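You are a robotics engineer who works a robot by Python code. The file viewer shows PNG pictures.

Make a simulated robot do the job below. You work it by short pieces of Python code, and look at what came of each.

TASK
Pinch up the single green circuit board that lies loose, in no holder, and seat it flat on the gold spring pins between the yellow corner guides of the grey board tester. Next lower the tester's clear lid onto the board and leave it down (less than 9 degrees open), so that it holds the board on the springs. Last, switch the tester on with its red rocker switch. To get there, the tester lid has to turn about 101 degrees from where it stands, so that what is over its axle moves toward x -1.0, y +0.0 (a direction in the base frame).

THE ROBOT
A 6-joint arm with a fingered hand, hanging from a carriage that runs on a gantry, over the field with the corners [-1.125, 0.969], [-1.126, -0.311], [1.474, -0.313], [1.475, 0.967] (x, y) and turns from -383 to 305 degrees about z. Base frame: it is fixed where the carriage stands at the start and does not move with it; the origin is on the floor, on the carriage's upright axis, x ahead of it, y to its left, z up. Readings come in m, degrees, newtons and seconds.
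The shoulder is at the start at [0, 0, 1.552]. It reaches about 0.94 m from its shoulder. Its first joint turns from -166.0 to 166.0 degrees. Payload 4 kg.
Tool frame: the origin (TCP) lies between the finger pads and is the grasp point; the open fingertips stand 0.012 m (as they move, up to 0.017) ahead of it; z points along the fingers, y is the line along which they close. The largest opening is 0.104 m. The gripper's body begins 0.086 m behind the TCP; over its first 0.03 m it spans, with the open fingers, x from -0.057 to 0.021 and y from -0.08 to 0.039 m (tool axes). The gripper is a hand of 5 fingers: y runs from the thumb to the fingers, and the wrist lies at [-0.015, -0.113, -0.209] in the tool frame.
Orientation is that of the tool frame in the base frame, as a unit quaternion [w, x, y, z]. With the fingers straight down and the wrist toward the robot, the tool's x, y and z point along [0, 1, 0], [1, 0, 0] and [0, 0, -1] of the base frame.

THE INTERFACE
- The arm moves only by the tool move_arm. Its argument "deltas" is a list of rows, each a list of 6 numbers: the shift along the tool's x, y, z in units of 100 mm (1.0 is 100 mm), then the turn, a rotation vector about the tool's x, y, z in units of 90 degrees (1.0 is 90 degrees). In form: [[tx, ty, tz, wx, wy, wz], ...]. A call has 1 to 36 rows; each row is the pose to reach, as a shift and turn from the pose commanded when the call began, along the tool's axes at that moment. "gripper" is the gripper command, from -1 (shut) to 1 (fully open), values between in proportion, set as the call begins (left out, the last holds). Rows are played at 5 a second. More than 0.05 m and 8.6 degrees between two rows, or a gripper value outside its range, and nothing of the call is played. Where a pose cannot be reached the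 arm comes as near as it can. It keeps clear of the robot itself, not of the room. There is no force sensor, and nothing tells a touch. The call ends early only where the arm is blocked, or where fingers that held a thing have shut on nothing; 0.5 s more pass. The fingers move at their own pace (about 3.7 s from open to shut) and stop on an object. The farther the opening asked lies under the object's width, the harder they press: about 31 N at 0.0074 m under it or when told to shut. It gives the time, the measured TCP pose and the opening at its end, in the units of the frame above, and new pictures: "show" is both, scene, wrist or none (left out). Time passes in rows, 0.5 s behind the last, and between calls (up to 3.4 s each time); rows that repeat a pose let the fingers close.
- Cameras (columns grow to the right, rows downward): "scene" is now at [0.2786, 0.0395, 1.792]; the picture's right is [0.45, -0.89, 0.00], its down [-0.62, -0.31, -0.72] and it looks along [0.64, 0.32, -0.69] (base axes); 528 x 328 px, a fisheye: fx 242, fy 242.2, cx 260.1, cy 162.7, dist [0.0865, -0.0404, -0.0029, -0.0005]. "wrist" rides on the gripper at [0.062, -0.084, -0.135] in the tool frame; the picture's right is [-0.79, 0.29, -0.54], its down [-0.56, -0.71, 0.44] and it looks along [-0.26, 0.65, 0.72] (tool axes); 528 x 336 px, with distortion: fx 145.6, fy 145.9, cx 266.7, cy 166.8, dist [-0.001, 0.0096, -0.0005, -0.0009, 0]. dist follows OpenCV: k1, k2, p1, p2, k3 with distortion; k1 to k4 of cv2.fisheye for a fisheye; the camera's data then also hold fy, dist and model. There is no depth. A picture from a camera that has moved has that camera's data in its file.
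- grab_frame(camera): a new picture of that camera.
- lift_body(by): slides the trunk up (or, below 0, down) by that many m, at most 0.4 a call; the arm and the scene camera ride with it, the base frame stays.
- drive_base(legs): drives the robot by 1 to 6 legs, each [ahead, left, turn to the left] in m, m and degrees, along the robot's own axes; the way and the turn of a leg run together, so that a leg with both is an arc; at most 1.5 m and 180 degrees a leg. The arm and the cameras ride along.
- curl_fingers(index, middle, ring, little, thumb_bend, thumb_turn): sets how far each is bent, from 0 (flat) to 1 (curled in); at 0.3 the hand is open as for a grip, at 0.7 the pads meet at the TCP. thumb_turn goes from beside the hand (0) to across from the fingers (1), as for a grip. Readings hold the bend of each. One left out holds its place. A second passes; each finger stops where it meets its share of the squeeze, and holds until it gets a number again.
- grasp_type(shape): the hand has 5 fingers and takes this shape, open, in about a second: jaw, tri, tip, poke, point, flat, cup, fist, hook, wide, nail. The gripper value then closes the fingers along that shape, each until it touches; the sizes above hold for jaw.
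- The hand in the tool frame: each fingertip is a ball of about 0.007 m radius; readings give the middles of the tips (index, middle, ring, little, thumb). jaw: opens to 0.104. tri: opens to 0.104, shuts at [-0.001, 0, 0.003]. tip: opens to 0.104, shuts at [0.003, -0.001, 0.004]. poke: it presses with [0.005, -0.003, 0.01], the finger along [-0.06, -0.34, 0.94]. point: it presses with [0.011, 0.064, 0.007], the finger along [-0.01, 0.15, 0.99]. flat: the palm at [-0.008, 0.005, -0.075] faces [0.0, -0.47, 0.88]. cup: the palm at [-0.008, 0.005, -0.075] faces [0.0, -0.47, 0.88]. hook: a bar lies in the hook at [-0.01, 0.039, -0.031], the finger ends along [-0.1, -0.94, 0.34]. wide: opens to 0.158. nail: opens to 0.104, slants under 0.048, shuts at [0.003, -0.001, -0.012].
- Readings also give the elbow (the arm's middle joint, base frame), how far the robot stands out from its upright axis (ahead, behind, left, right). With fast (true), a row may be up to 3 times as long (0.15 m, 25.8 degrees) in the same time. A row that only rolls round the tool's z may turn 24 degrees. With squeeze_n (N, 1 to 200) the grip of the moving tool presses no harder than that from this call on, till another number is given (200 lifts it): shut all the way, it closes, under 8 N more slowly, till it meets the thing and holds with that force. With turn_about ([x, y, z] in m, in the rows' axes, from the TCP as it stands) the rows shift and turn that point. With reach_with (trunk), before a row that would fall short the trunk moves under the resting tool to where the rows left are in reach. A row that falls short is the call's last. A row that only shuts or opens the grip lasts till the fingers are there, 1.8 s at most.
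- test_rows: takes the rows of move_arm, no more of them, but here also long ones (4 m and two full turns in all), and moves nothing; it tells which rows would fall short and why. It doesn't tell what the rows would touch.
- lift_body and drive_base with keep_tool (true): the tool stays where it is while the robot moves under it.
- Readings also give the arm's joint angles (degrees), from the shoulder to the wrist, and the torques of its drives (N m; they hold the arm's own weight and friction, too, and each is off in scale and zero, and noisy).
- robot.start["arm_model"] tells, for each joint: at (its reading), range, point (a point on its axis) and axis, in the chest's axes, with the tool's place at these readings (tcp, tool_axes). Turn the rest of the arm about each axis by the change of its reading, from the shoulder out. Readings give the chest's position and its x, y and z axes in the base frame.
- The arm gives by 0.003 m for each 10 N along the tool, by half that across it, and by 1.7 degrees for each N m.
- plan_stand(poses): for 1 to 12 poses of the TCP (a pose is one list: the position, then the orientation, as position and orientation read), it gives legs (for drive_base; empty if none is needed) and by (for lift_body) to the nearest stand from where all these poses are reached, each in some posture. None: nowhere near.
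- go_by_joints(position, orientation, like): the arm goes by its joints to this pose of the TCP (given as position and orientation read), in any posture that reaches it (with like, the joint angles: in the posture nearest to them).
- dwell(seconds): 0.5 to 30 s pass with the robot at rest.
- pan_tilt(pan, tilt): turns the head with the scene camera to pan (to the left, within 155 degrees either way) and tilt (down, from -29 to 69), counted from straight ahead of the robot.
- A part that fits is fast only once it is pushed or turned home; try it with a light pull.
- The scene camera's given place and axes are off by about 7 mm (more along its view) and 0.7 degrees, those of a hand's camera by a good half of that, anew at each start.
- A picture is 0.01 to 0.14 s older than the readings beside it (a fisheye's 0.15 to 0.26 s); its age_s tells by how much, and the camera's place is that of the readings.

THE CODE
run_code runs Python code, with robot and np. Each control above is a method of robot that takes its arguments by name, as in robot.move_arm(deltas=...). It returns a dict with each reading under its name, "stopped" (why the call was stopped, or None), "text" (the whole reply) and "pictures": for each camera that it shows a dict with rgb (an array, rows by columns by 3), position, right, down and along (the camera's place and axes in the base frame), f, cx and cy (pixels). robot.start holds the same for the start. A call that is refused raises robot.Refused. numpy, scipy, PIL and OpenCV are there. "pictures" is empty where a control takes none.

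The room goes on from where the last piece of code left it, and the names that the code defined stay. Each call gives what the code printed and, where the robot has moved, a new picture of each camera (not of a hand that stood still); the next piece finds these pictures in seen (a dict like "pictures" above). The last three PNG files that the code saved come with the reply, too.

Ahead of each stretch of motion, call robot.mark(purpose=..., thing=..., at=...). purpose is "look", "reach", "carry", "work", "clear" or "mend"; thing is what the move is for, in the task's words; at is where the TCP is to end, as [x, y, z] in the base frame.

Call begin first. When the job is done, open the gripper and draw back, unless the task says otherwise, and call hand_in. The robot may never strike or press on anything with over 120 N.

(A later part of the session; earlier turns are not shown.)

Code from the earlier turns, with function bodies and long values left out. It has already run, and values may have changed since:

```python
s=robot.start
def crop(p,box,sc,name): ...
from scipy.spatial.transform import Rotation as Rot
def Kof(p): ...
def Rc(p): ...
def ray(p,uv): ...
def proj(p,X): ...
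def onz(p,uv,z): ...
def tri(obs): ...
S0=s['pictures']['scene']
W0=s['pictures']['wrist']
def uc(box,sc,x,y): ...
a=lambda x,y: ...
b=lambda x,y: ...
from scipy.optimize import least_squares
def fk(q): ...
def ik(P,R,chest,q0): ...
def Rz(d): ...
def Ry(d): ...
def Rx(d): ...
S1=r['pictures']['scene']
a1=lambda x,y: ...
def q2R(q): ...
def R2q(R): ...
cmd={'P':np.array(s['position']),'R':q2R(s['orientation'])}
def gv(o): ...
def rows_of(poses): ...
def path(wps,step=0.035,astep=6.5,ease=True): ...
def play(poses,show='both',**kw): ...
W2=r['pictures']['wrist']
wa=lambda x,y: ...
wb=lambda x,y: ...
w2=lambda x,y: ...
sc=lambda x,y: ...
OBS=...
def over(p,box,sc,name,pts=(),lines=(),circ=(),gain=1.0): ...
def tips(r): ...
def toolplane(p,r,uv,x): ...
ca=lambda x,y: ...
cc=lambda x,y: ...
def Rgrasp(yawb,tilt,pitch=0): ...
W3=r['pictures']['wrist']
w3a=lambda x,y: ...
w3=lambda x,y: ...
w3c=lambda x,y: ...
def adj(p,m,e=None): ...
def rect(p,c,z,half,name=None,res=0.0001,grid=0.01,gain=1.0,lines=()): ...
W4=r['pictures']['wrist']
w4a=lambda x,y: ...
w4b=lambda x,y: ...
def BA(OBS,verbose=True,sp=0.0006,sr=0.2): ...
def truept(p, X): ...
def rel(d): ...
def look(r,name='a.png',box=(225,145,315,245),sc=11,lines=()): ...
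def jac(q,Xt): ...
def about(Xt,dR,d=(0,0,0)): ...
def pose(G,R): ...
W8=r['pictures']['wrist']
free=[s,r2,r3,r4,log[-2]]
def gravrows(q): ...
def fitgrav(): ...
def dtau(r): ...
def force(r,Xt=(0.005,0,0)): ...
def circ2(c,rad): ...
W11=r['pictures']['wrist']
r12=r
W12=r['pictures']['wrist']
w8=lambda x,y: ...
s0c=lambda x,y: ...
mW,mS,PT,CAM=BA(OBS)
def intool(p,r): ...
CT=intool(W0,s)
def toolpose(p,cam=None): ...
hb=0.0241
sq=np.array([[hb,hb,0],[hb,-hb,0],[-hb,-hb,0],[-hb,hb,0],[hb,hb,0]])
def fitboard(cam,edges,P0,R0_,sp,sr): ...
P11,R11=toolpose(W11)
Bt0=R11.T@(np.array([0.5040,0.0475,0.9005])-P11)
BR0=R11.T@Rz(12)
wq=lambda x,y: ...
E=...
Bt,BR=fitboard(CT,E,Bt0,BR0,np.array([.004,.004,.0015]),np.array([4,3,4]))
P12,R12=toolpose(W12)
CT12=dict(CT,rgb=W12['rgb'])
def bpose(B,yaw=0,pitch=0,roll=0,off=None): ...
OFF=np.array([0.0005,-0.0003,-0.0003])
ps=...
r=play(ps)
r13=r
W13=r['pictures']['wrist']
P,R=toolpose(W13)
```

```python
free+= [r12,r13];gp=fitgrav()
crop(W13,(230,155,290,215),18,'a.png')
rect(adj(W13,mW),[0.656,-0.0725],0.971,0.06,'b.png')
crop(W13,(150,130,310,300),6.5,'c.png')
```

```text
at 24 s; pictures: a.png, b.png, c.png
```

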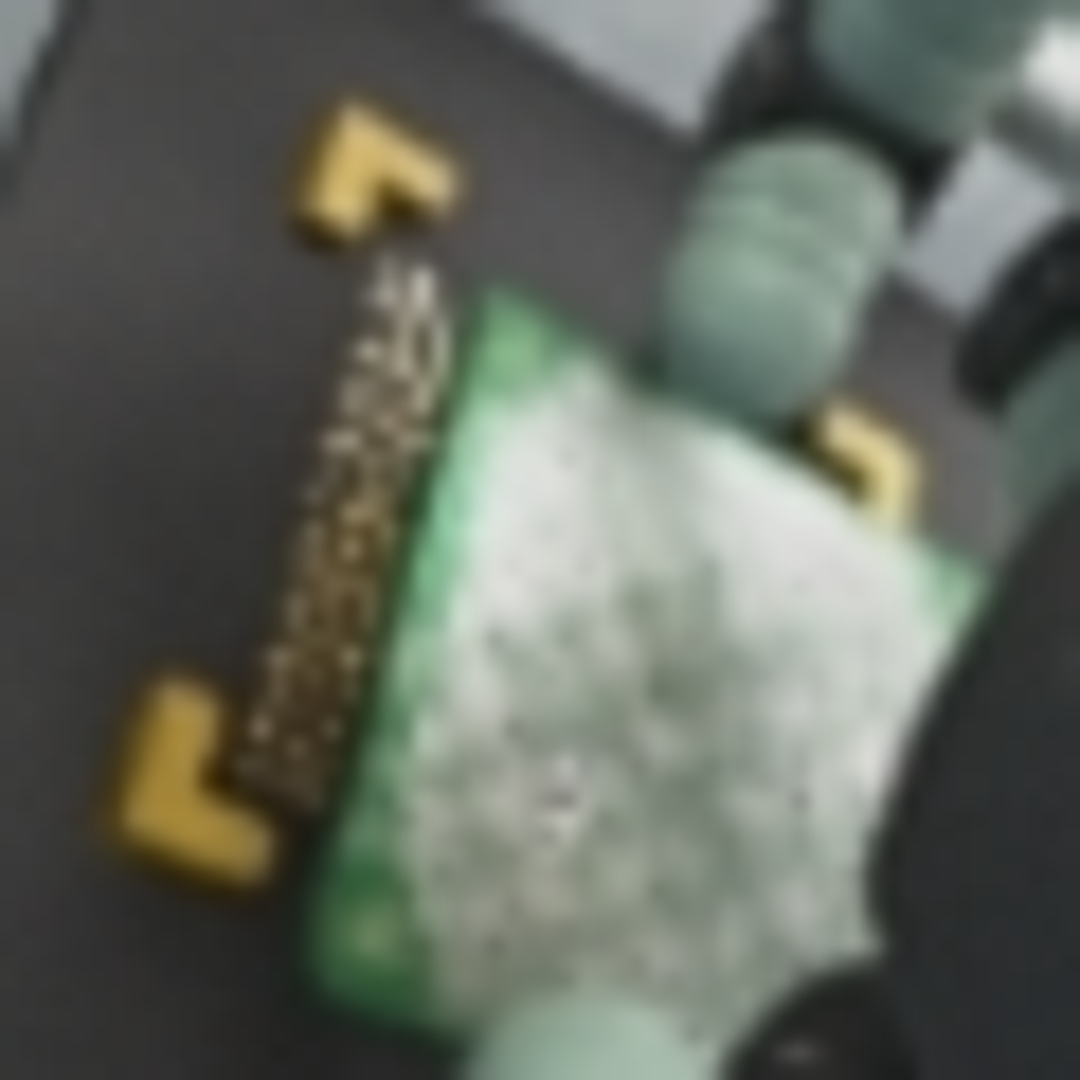

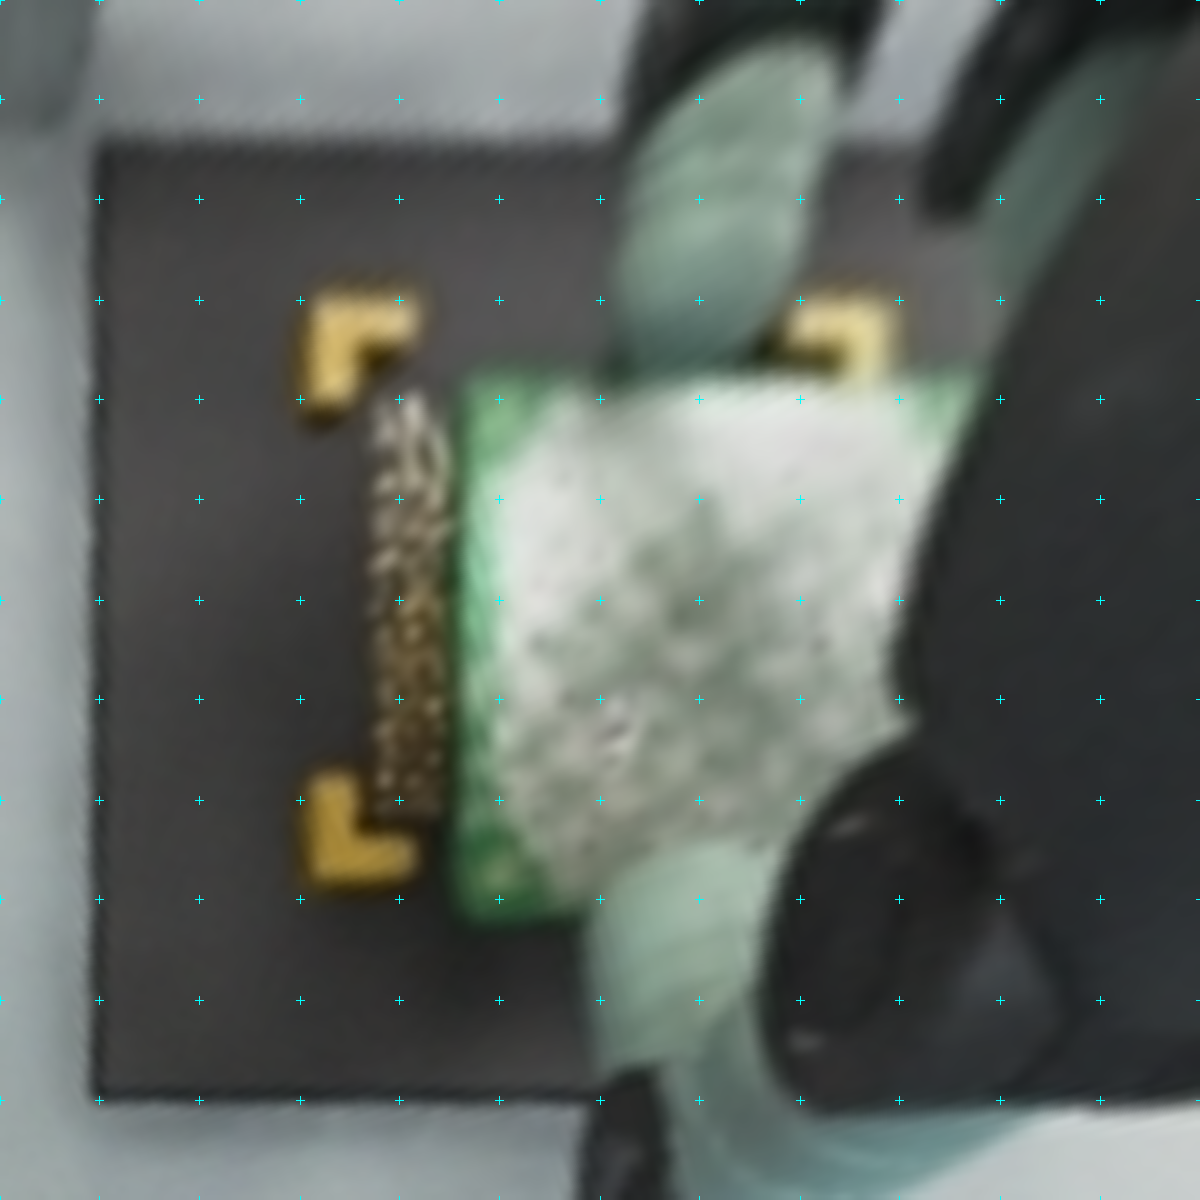

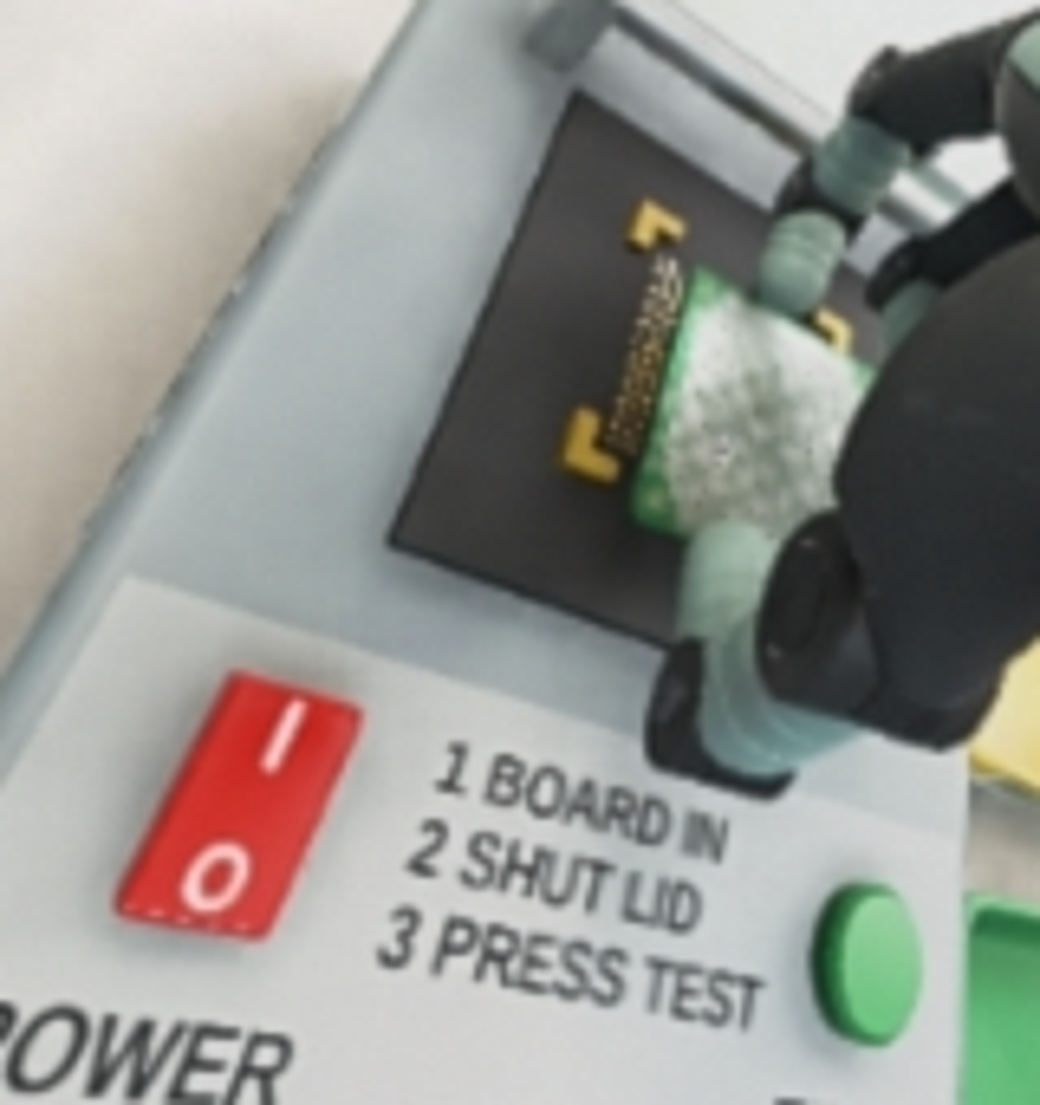

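```python
def ycent(p,c,rad):
    u0,v0=np.round(c).astype(int);sl=(slice(v0-rad,v0+rad+1),slice(u0-rad,u0+rad+1));im=(p['rgb'][sl]/255.)**2.2
    L=im[...,:2].mean(2);w=np.clip(L-np.percentile(L,40)*1.3,0,None);yy,xx=np.mgrid[sl];w*=((xx-c[0])**2+(yy-c[1])**2<=rad**2)
    return np.array([(w*xx).sum(),(w*yy).sum()])/w.sum()
w13a=lambda x,y:uc((230,155),18,x,y); w13c=lambda x,y:uc((150,130),6.5,x,y); w13b=lambda x,y:uc((180,0),4,x,y)
for k,c,rad in (('gFL',w13a(372,165),5),('gNL',w13a(180,795),7)):
    u=ycent(W13,c,rad);print(k,c,u);OBS[k].append((W13,u))
for k in ('gFL','gFR','gNR','gNL'):
    c=OBS[k][0][1];u=ycent(W2,c,4);print(k,c,u);OBS[k][0]=(W2,u)
OBS['gFR'].append((W13,w13a(878,468)))
OBS['btn'].append((W13,w13c(877,965)));OBS['pNL'].append((W13,w13c(393,542)));OBS['pFL'].append((W13,w13c(579,88)))
for k,u in dict(sock2a=(141,268),sock2b=(279,384),sock2c=(220,83),postL=(537,247),postR=(697,446),lidTL=(548,180),stLL=(451,493),stUL=(515,427),stUR=(570,483),hingeL=(260,497)).items(): OBS[k].append((W13,w13b(*u)))
OBS['O']=[(W13,w13c(216,877)),(W2,w2(457,602))];OBS['I']=[(W13,w13c(283,738)),(W2,w2(480,573))]
mW,mS,PT,CAM=BA(OBS)
crop(W2,(200,130,235,165),28,'a.png')
```

```text
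gFL [250.1667 163.6667] [250.3443 163.9344]
gNL [239.5    198.6667] [239.8945 198.1529]
gFL [257.1923 120.9615] [257.3116 121.0336]
gFR [276.8077 136.8077] [276.8468 136.7152]
gNR [270.0385 152.3462] [269.9649 151.7042]
gNL [248.1154 135.4231] [248.4417 135.2642]
wrist [ 0.6247 -0.3712 -4.8659] [-0.0528  0.2414 -0.1918] scene [0.5083 0.9184 1.9223] [-0.3675  0.0165 -0.2036]
bFL [0.555  0.0787 0.8996] [1.2 1.3 1.6] [0.3, 0.4, 0.1, 0.2]
bFR [0.5589 0.03   0.9004] [1.2 1.3 1.5] [0.2, 0.4, 0.0, 0.1, 0.3]
bNR [0.5102 0.0258 0.8995] [1.2 1.3 1.6] [0.3, 0.3, 0.1, 0.4]
bNL [0.5066 0.0743 0.8995] [1.1 1.3 1.6] [0.1, 0.6, 0.1, 0.2]
gFL [ 0.6826 -0.0476  0.9694] [1.4 1.3 1.7] [0.1, 0.2, 0.1, 0.1, 0.3, 0.1]
gFR [ 0.6821 -0.0978  0.9697] [1.4 1.3 1.8] [0.4, 0.2, 0.1, 0.2, 0.3]
gNR [ 0.632  -0.0976  0.97  ] [1.5 1.3 1.8] [0.2, 0.0, 0.1, 0.1]
gNL [ 0.6325 -0.0476  0.9693] [1.2 1.2 1.7] [0.3, 0.1, 0.2, 0.1, 0.2]
btn [ 0.5707 -0.1261  0.9672] [1.2 1.2 1.7] [0.2, 0.3, 0.1, 0.3, 0.1]
rock [ 0.5716 -0.0185  0.9692] [2.2 1.2 3.3] [0.0, 0.2, 0.3]
pNL [ 0.6083 -0.0238  0.9634] [1.3 1.2 2. ] [0.1, 0.4, 0.1, 0.1]
pFL [ 0.7062 -0.0236  0.9659] [2.1 1.3 2.3] [0.1, 0.7, 0.2, 0.2]
hpFR [0.6985 0.1169 0.9726] [1.5 1.4 1.7] [1.4, 0.3, 0.2, 0.6]
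hpNR [0.5821 0.1167 0.9713] [1.2 1.3 1.5] [0.2, 0.3, 0.3, 0.0]
hingeL [ 0.7211 -0.0152  0.988 ] [1.8 1.3 1.8] [0.1, 1.0, 0.5]
postL [ 0.7493 -0.0336  1.0837] [1.5 1.4 1.7] [0.2, 0.3, 0.5, 0.1, 0.4, 0.5, 0.3]
postR [ 0.7478 -0.1131  1.0834] [1.7 1.5 1.8] [0.2, 0.8, 0.6, 0.2, 0.3, 0.3, 0.7]
lidTL [ 0.7488 -0.0246  1.094 ] [1.6 1.4 1.7] [0.1, 0.1, 0.2, 0.3, 0.3]
lidTR [ 0.7429 -0.1217  1.0932] [1.9 1.6 1.8] [0.2, 0.2, 0.2]
sock1 [0.8735 0.1735 0.9367] [3.5 1.8 2.3] [0.1, 0.1]
sock2a [0.8772 0.0675 0.9339] [3.  1.6 2.1] [0.4, 0.4, 0.3, 0.3]
sock2b [ 0.8745 -0.0141  0.934 ] [3.  1.7 2.1] [0.4, 0.5, 0.1, 0.4, 0.3]
sock2c [0.8784 0.0674 1.016 ] [2.4 1.6 1.9] [0.5, 0.1, 0.1, 0.0, 0.1]
stLL [ 0.7243 -0.0598  1.0308] [1.5 1.4 1.7] [0.3, 0.0, 0.5, 0.4, 0.0]
stUL [ 0.7313 -0.06    1.0558] [1.5 1.4 1.7] [0.1, 0.2, 0.2, 0.5, 0.2]
stUR [ 0.7307 -0.0859  1.0558] [1.6 1.4 1.7] [0.3, 0.3, 0.4, 0.5, 0.2]
stLR [ 0.7252 -0.0863  1.0312] [1.6 1.4 1.7] [0.2, 0.1, 0.1, 0.2]
hdL [ 0.7751 -0.0368  1.076 ] [1.8 1.5 1.8] [0.3, 0.4, 0.4, 0.3, 0.7]
hdR [ 0.7762 -0.1119  1.0749] [1.7 1.6 1.8] [0.3, 0.3, 0.2, 0.2, 0.4]
hingeR [ 0.7164 -0.1264  0.9844] [2.1 1.8 2.2] [1.6, 0.5]
O [ 0.5651 -0.0185  0.9672] [1.1 1.2 1.8] [0.0, 0.0]
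I [ 0.5798 -0.0186  0.9703] [1.2 1.2 1.9] [0.0, 0.0]
[[ 0.11 -0.4   0.07  0.   -0.02 -0.03]
 [-0.04 -0.08 -0.06 -0.13  0.09 -0.04]
 [-0.07 -0.06  0.47 -0.08 -0.03 -0.01]
 [ 0.41  0.11 -0.36 -0.1   0.02  0.11]
 [-0.06  0.01 -0.05 -0.    0.02 -0.08]
 [ 0.08  0.04  0.01  0.06 -0.08  0.04]
 [-0.23  0.1   0.01 -0.05 -0.07  0.06]
 [-0.16  0.26 -0.06  0.14  0.09 -0.07]]
at 24 s; pictures: a.png
```

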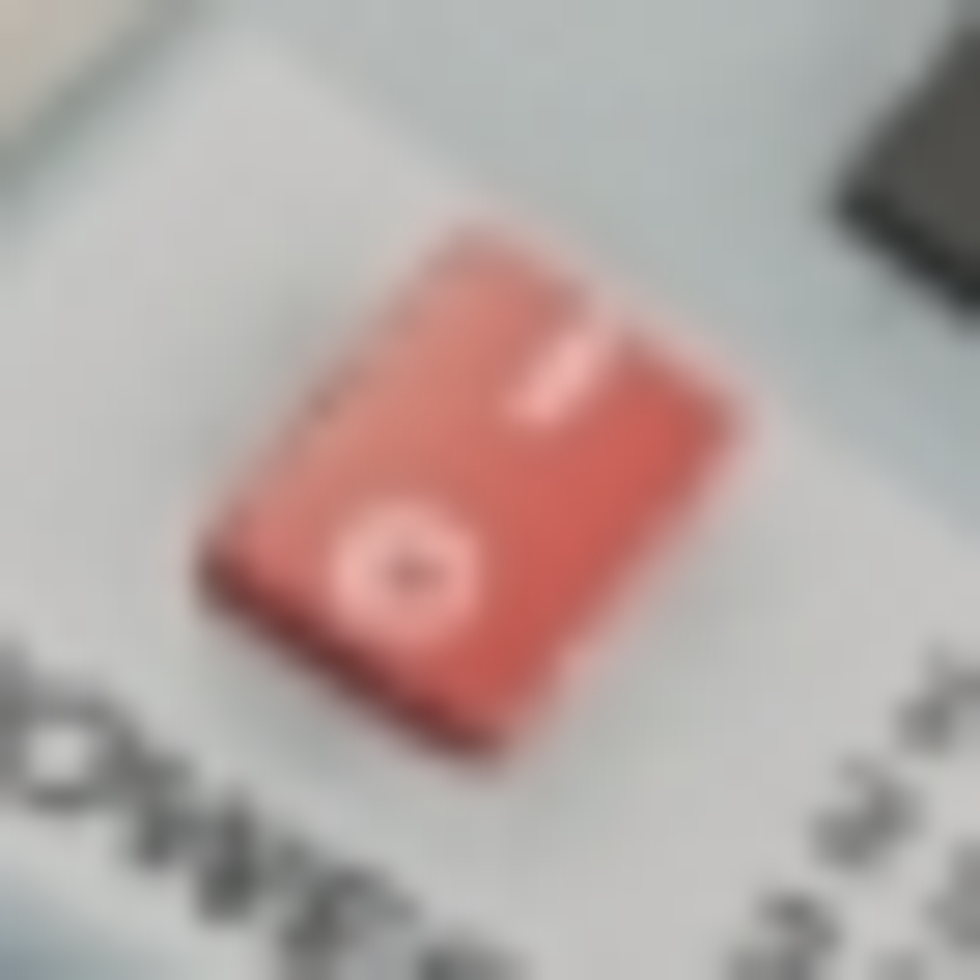

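```python
CT=intool(W0,s)
E2=E+[(0,w13a(487,278)),(0,w13a(590,347)),(0,w13a(800,462)),(0,w13a(985,575)),(3,w13a(487,278)),(3,w13a(400,600)),(3,w13a(292,985)),(2,w13a(292,985)),(2,w13a(450,1048))]
Bt,BR=fitboard(CT,E2,Bt,BR,np.array([.004,.004,.0012]),np.array([3,2,4]))
NC=np.mean([PT[k] for k in('gFL','gFR','gNR','gNL')],0)
P,R=toolpose(W13,CAM[id(W13)]);Bnow=P+R@Bt;print('board now',Bnow,Rot.from_matrix(R@BR).as_euler('xyz',degrees=True),'nest',NC)
print('cmd board',cmd['P']+cmd['R']@Bt,Rot.from_matrix(cmd['R']@BR).as_euler('xyz',degrees=True))
dR=Rz(0)@(R@BR).T
d=NC+[0,0,0.0048]-Bnow;print(d)
rv=Rot.from_matrix(dR).as_rotvec()*np.array([0.6,0.6,1])
ps=[about(Bt,Rot.from_rotvec(rv*u).as_matrix(),d*np.array([u,u,w])) for u,w in((0.25,0.3),(0.6,0.6),(0.9,0.85),(1,1))]
r=play(ps)
r14=r;W14=r['pictures']['wrist'];print(force(r),dtau(r))
def nestview(W,z,name):
    P,R=toolpose(W);Bq=P+(Bt+sq@BR.T)@R.T;print('board',P+R@Bt,Rot.from_matrix(R@BR).as_euler('xyz',degrees=True))
    rect(adj(W,mW),NC,z,0.05,name,lines=[Bq])
nestview(W14,NC[2],'a.png')
crop(W14,(215,110,335,240),8,'b.png')
```

```text
res [ 0.4  0.6  0.1  0.3 -0.5 -0.4  0.7  0.8 -0.6 -0.9  0.4 -0.9 -0.1  0.6  0.3 -0.7 -0.6  0.3 -0.  -0.  -0.1 -0.1 -0.2 -0.1] sd [0.3526 0.6519 1.0858] [0.9741 0.783  0.5209] d [-0.0516 -0.0777 -0.1091] [-0.2924 -0.4831 -0.2632]
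board now [ 0.6407 -0.0737  0.987 ] [-0.4975 -0.2886 -0.3863] nest [ 0.6573 -0.0726  0.9696]
cmd board [ 0.6414 -0.0722  0.9864] [-0.2913 -0.4837 -0.462 ]
[ 0.0166  0.001  -0.0126]
stopped None t 25.3 pos [0.6601, -0.0722, 0.97] err mm [ 0.4 -2.   1.1] rot err [-0.05 -0.06 -0.3 ]
  opening 0.0399
  bend [0.66, 1.0, 1.0, 1.0, 0.4, 1.0]
  fingertips [[0.007, 0.0242, -0.0119], [-0.0097, -0.0027, -0.0572], [-0.027, -0.0048, -0.0633], [-0.0432, -0.008, -0.0689], [0.0011, -0.0309, -0.0125]]
  joint angles [4.3, 31.7, 0.0, 51.4, 8.7, -44.9, -5.2]
  joint torques [-0.3, 21.24, -0.1, 10.15, -0.1, 1.03, -0.09]
  chest position [0.0002, -0.0001, 1.5526]
(array([-0.7, -0.3,  0.3]), 2.7) [-0.1275 -0.2932 -0.1009  0.3941 -0.1189  0.1172  0.0297]
board [ 0.6576 -0.0735  0.9752] [-0.1546 -0.4225 -0.4135]
at 25 s; pictures: scene, wrist, a.png, b.png
```

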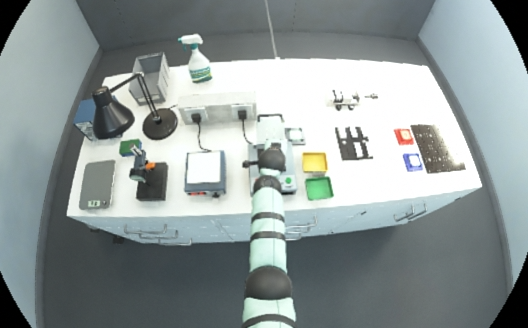

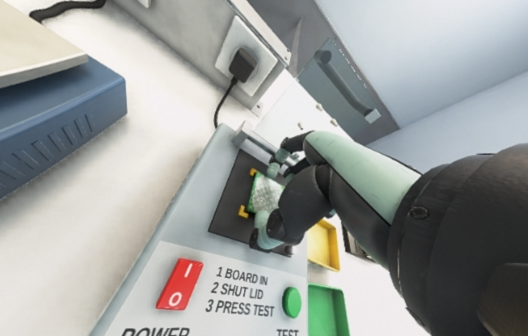

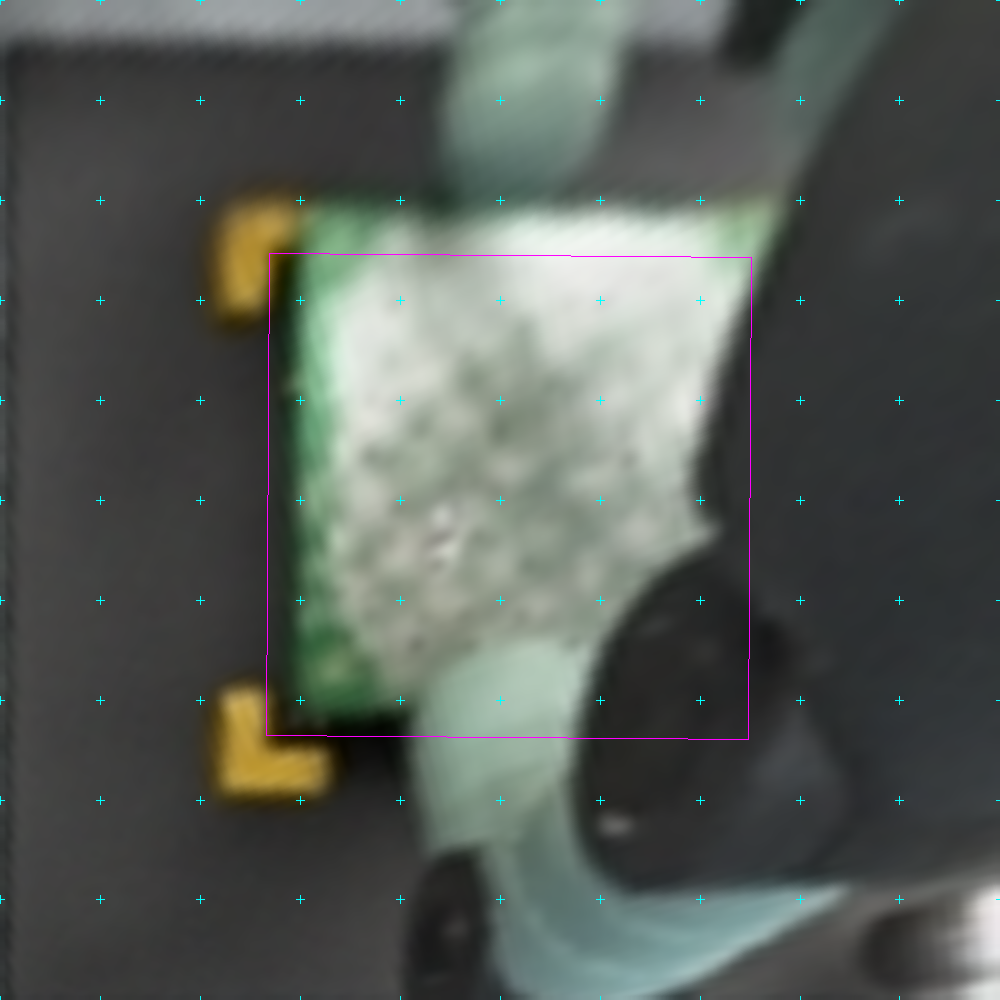

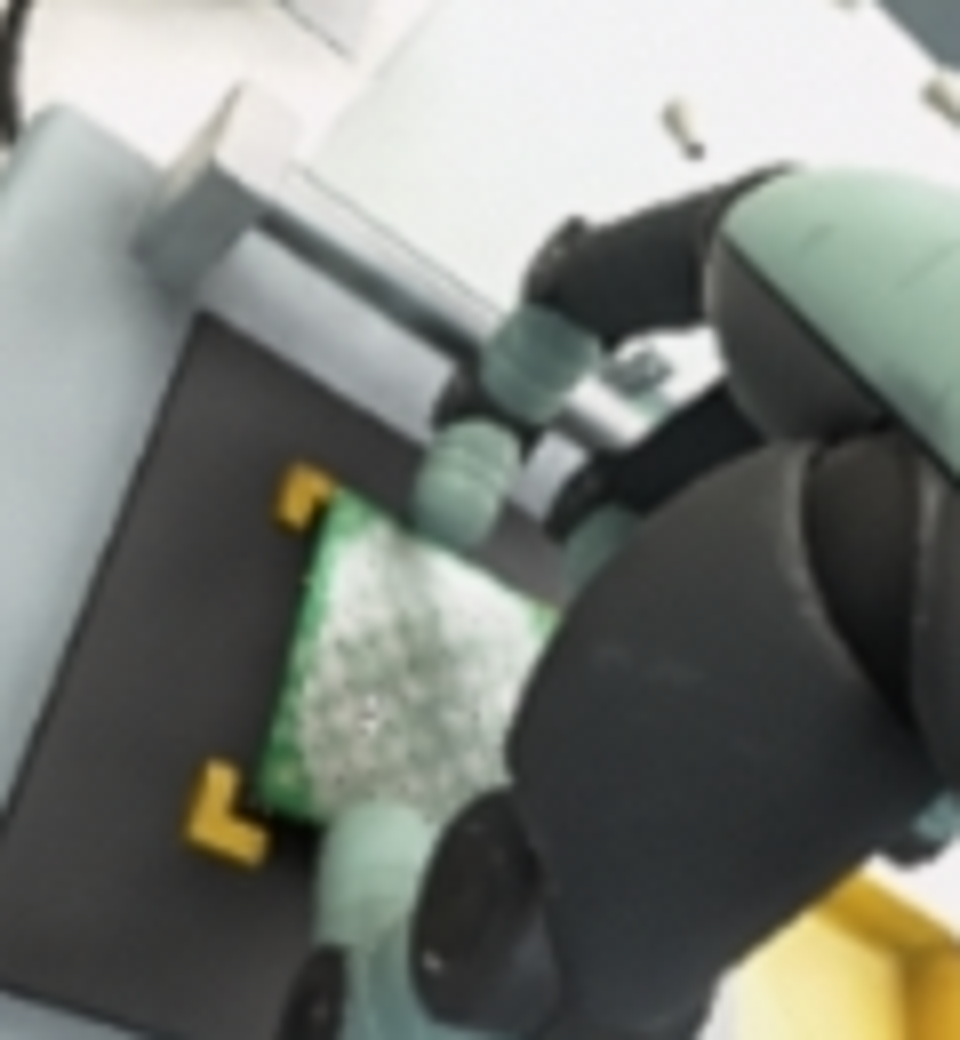

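```python
free.append(r14);gp=fitgrav()
r=play([about(Bt,Rz(0.15),[0,0,-0.003]),about(Bt,Rz(0.3),[0,0,-0.0052])])
r15=r;W15=r['pictures']['wrist'];print(force(r),dtau(r))
nestview(W15,NC[2],'a.png')
crop(W15,(230,160,295,225),16,'b.png')
```

```text
stopped None t 26.0 pos [0.6603, -0.0713, 0.9659] err mm [ 0.6 -1.1  2.2] rot err [-0.12 -1.02 -0.15]
  opening 0.0401
  bend [0.67, 1.0, 1.0, 1.0, 0.4, 1.0]
  fingertips [[0.0082, 0.025, -0.0129], [-0.0097, -0.0027, -0.0572], [-0.027, -0.0048, -0.0633], [-0.0432, -0.008, -0.0689], [0.0005, -0.0315, -0.0128]]
  joint angles [4.6, 31.6, 0.0, 51.0, 7.7, -43.6, -4.9]
  joint torques [-0.23, 20.47, 0.27, 7.67, -0.24, 0.96, -0.05]
  chest position [-0.0002, 0.0005, 1.5519]
(array([-4.3, -0.1,  6.3]), 5.0) [-0.0433 -0.8747  0.2692 -2.1296 -0.2391  0.0244  0.0655]
board [ 0.6574 -0.0722  0.9716] [-0.0533 -1.1141  0.1906]
at 26 s; pictures: scene, wrist, a.png, b.png
```

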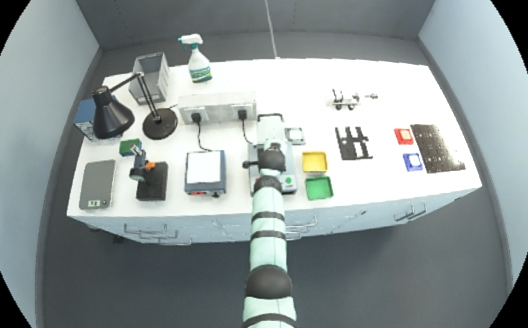

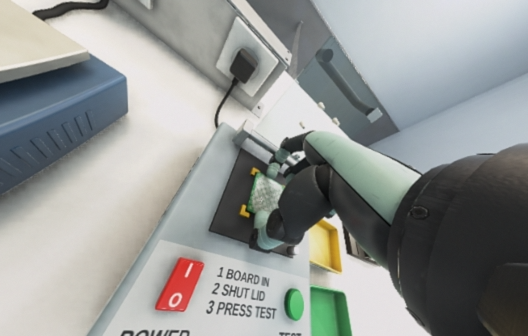

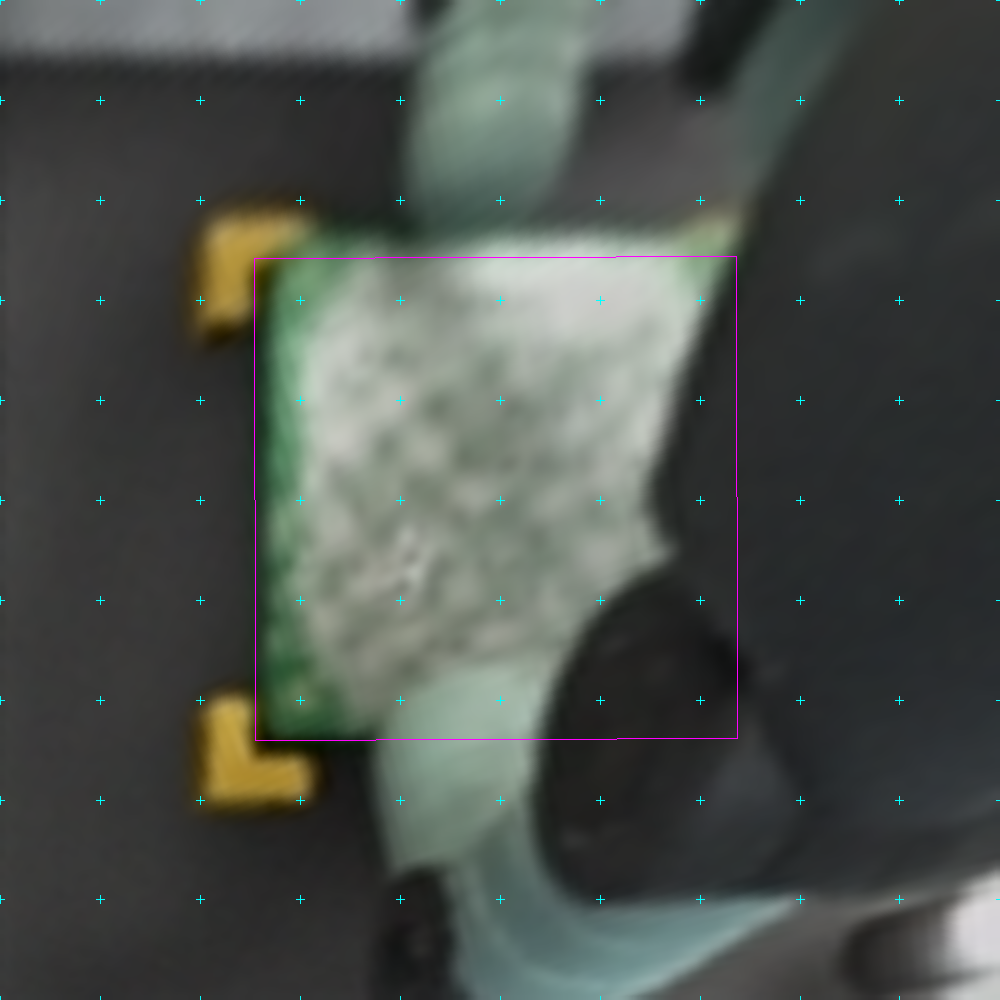

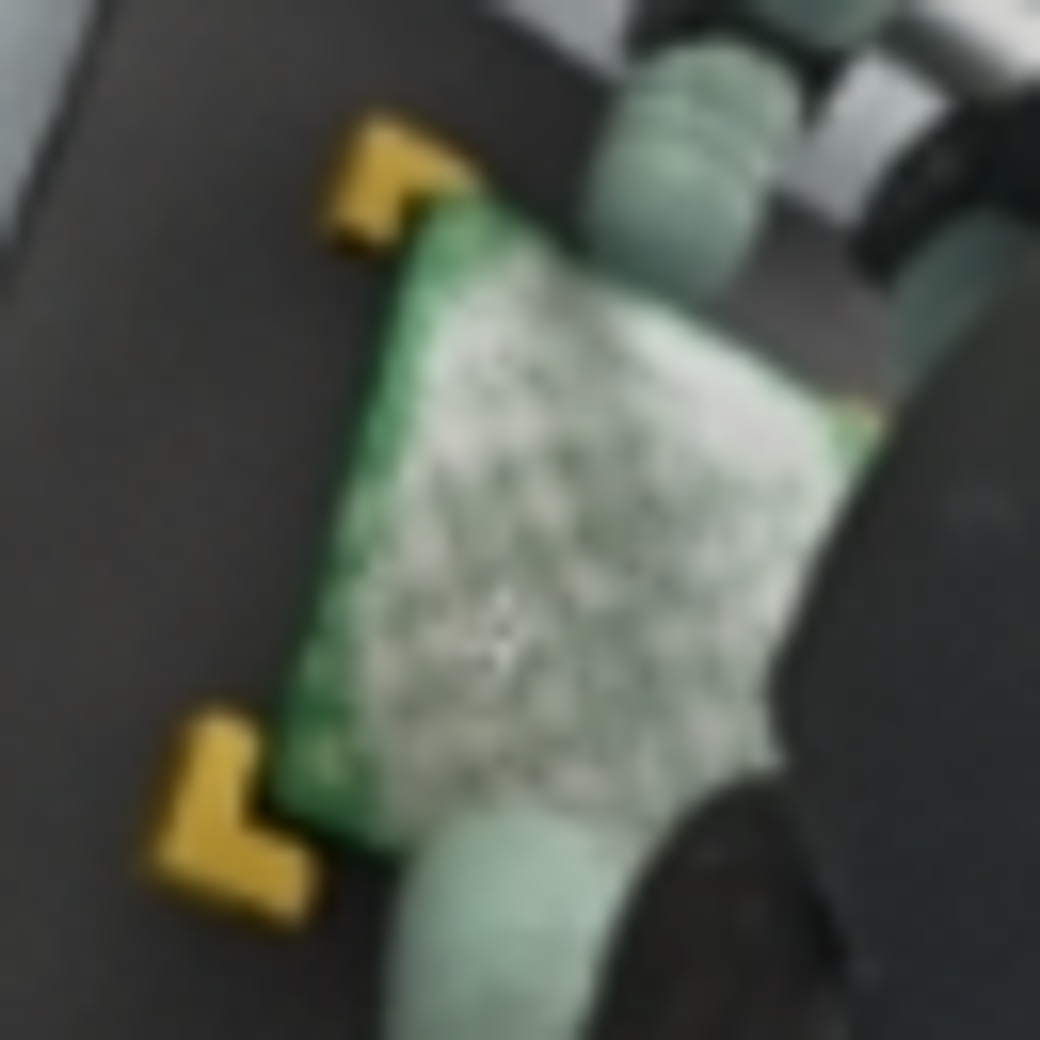

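```python
for Xt in([0.005,0.023,-0.005],[0.009,0.055,-0.02]): print(Xt,force(r15,Xt))
fe=Bt+BR@np.array([hb,0,0])
r=play([about(fe,Ry(-1.0),[-0.0010,0,0.0002]),about(fe,Ry(-2.0),[-0.0012,0,0.0001]),about(fe,Ry(-2.6),[-0.0012,0,0])])
r16=r;W16=r['pictures']['wrist'];print(force(r),dtau(r))
for Xt in([0.005,0.023,-0.005],[0.009,0.055,-0.02],[0,-0.025,-0.005]): print(Xt,force(r,Xt))
nestview(W16,NC[2],'a.png')
crop(W16,(230,160,295,225),16,'b.png')
```

```text
[0.005, 0.023, -0.005] (array([-5.8,  0.2,  7.2]), 4.4)
[0.009, 0.055, -0.02] (array([-8.9,  0.5,  8.8]), 3.0)
stopped None t 26.9 pos [0.6612, -0.0716, 0.9652] err mm [ 2.4 -1.4  2.5] rot err [-0.02 -0.29 -0.01]
  opening 0.0407
  bend [0.66, 1.0, 1.0, 1.0, 0.4, 1.0]
  fingertips [[0.0082, 0.025, -0.0129], [-0.0097, -0.0027, -0.0572], [-0.027, -0.0048, -0.0633], [-0.0432, -0.008, -0.0689], [0.0014, -0.0309, -0.0131]]
  joint angles [4.8, 30.2, 0.0, 52.5, 7.1, -41.8, -4.4]
  joint torques [-0.18, 19.57, -0.4, 7.85, -0.15, 0.61, -0.08]
  chest position [0.0002, 0.0007, 1.5526]
(array([-1.5, -0.2,  4.4]), 4.0) [ 0.0067 -1.4072 -0.4008 -1.9826 -0.1453 -0.3493  0.0351]
[0.005, 0.023, -0.005] (array([-2.6, -0. ,  5. ]), 3.6)
[0.009, 0.055, -0.02] (array([-4.8,  0.3,  6.2]), 2.7)
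[0, -0.025, -0.005] (array([-0.7, -0.3,  3.9]), 4.4)
board [ 0.6586 -0.0734  0.9707] [-0.0296 -3.1043  0.2353]
at 27 s; pictures: scene, wrist, a.png, b.png
```

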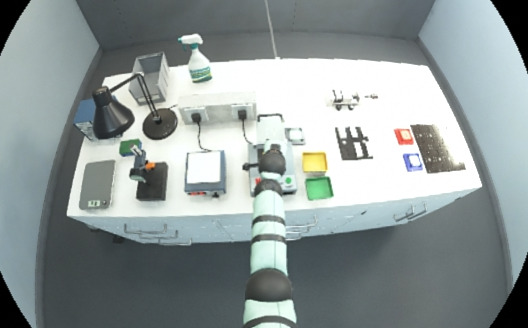

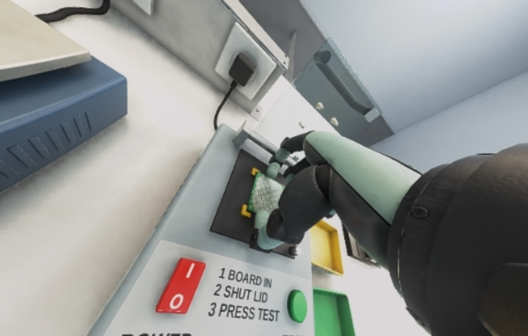

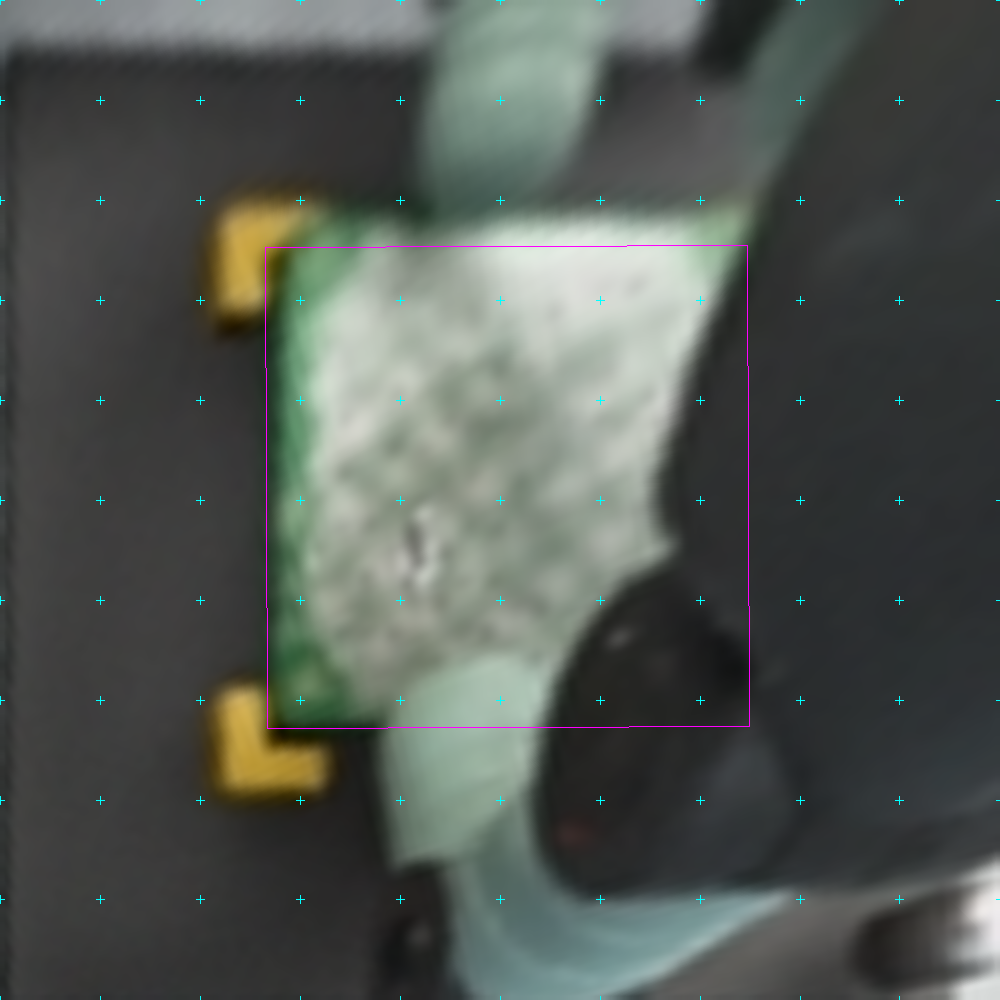

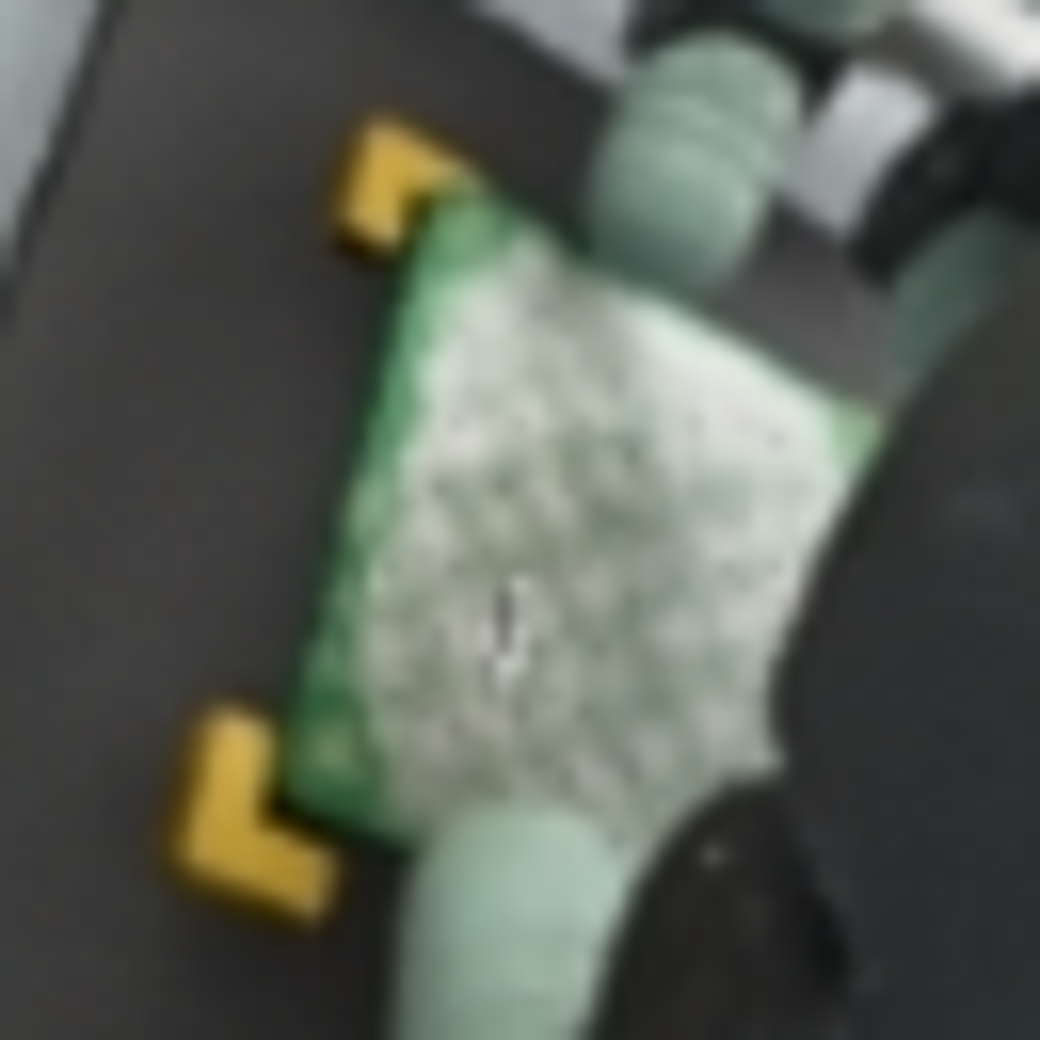

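```python
r=play([rel([-0.0004,0,0.0012]),rel([-0.0010,0,0.0012])])
r17=r;W17=r['pictures']['wrist'];print(force(r),dtau(r))
for Xt in([0.005,0.023,-0.005],[0.009,0.055,-0.02],[0,-0.025,-0.005]): print(Xt,force(r,Xt))
nestview(W17,NC[2],'a.png')
crop(W17,(230,160,295,225),16,'b.png')
crop(W17,(220,110,320,190),11,'c.png')
```

```text
stopped None t 27.7 pos [0.6595, -0.0712, 0.9654] err mm [ 1.7 -1.   1.5] rot err [-0.02 -0.29 -0.01]
  opening 0.0407
  bend [0.66, 1.0, 1.0, 1.0, 0.4, 1.0]
  fingertips [[0.0082, 0.0258, -0.0122], [-0.0097, -0.0027, -0.0572], [-0.027, -0.0048, -0.0633], [-0.0432, -0.008, -0.0689], [0.0014, -0.0309, -0.0131]]
  joint angles [4.7, 29.9, 0.0, 52.9, 7.1, -41.9, -4.4]
  joint torques [-0.46, 18.39, 0.03, 8.21, 0.01, 0.39, -0.14]
  chest position [0.0003, 0.0007, 1.5526]
(array([ 0.9, -0.3,  3.1]), 1.2) [-0.2733 -2.5067  0.0292 -1.6288  0.0153 -0.5693 -0.0249]
[0.005, 0.023, -0.005] (array([ 0.4, -0.2,  3.2]), 1.3)
[0.009, 0.055, -0.02] (array([-0.2, -0.1,  3.5]), 1.6)
[0, -0.025, -0.005] (array([ 1.4, -0.4,  2.8]), 1.1)
board [ 0.6579 -0.0734  0.9711] [-0.0743 -3.1348  0.3525]
at 28 s; pictures: scene, wrist, a.png, b.png, c.png
```

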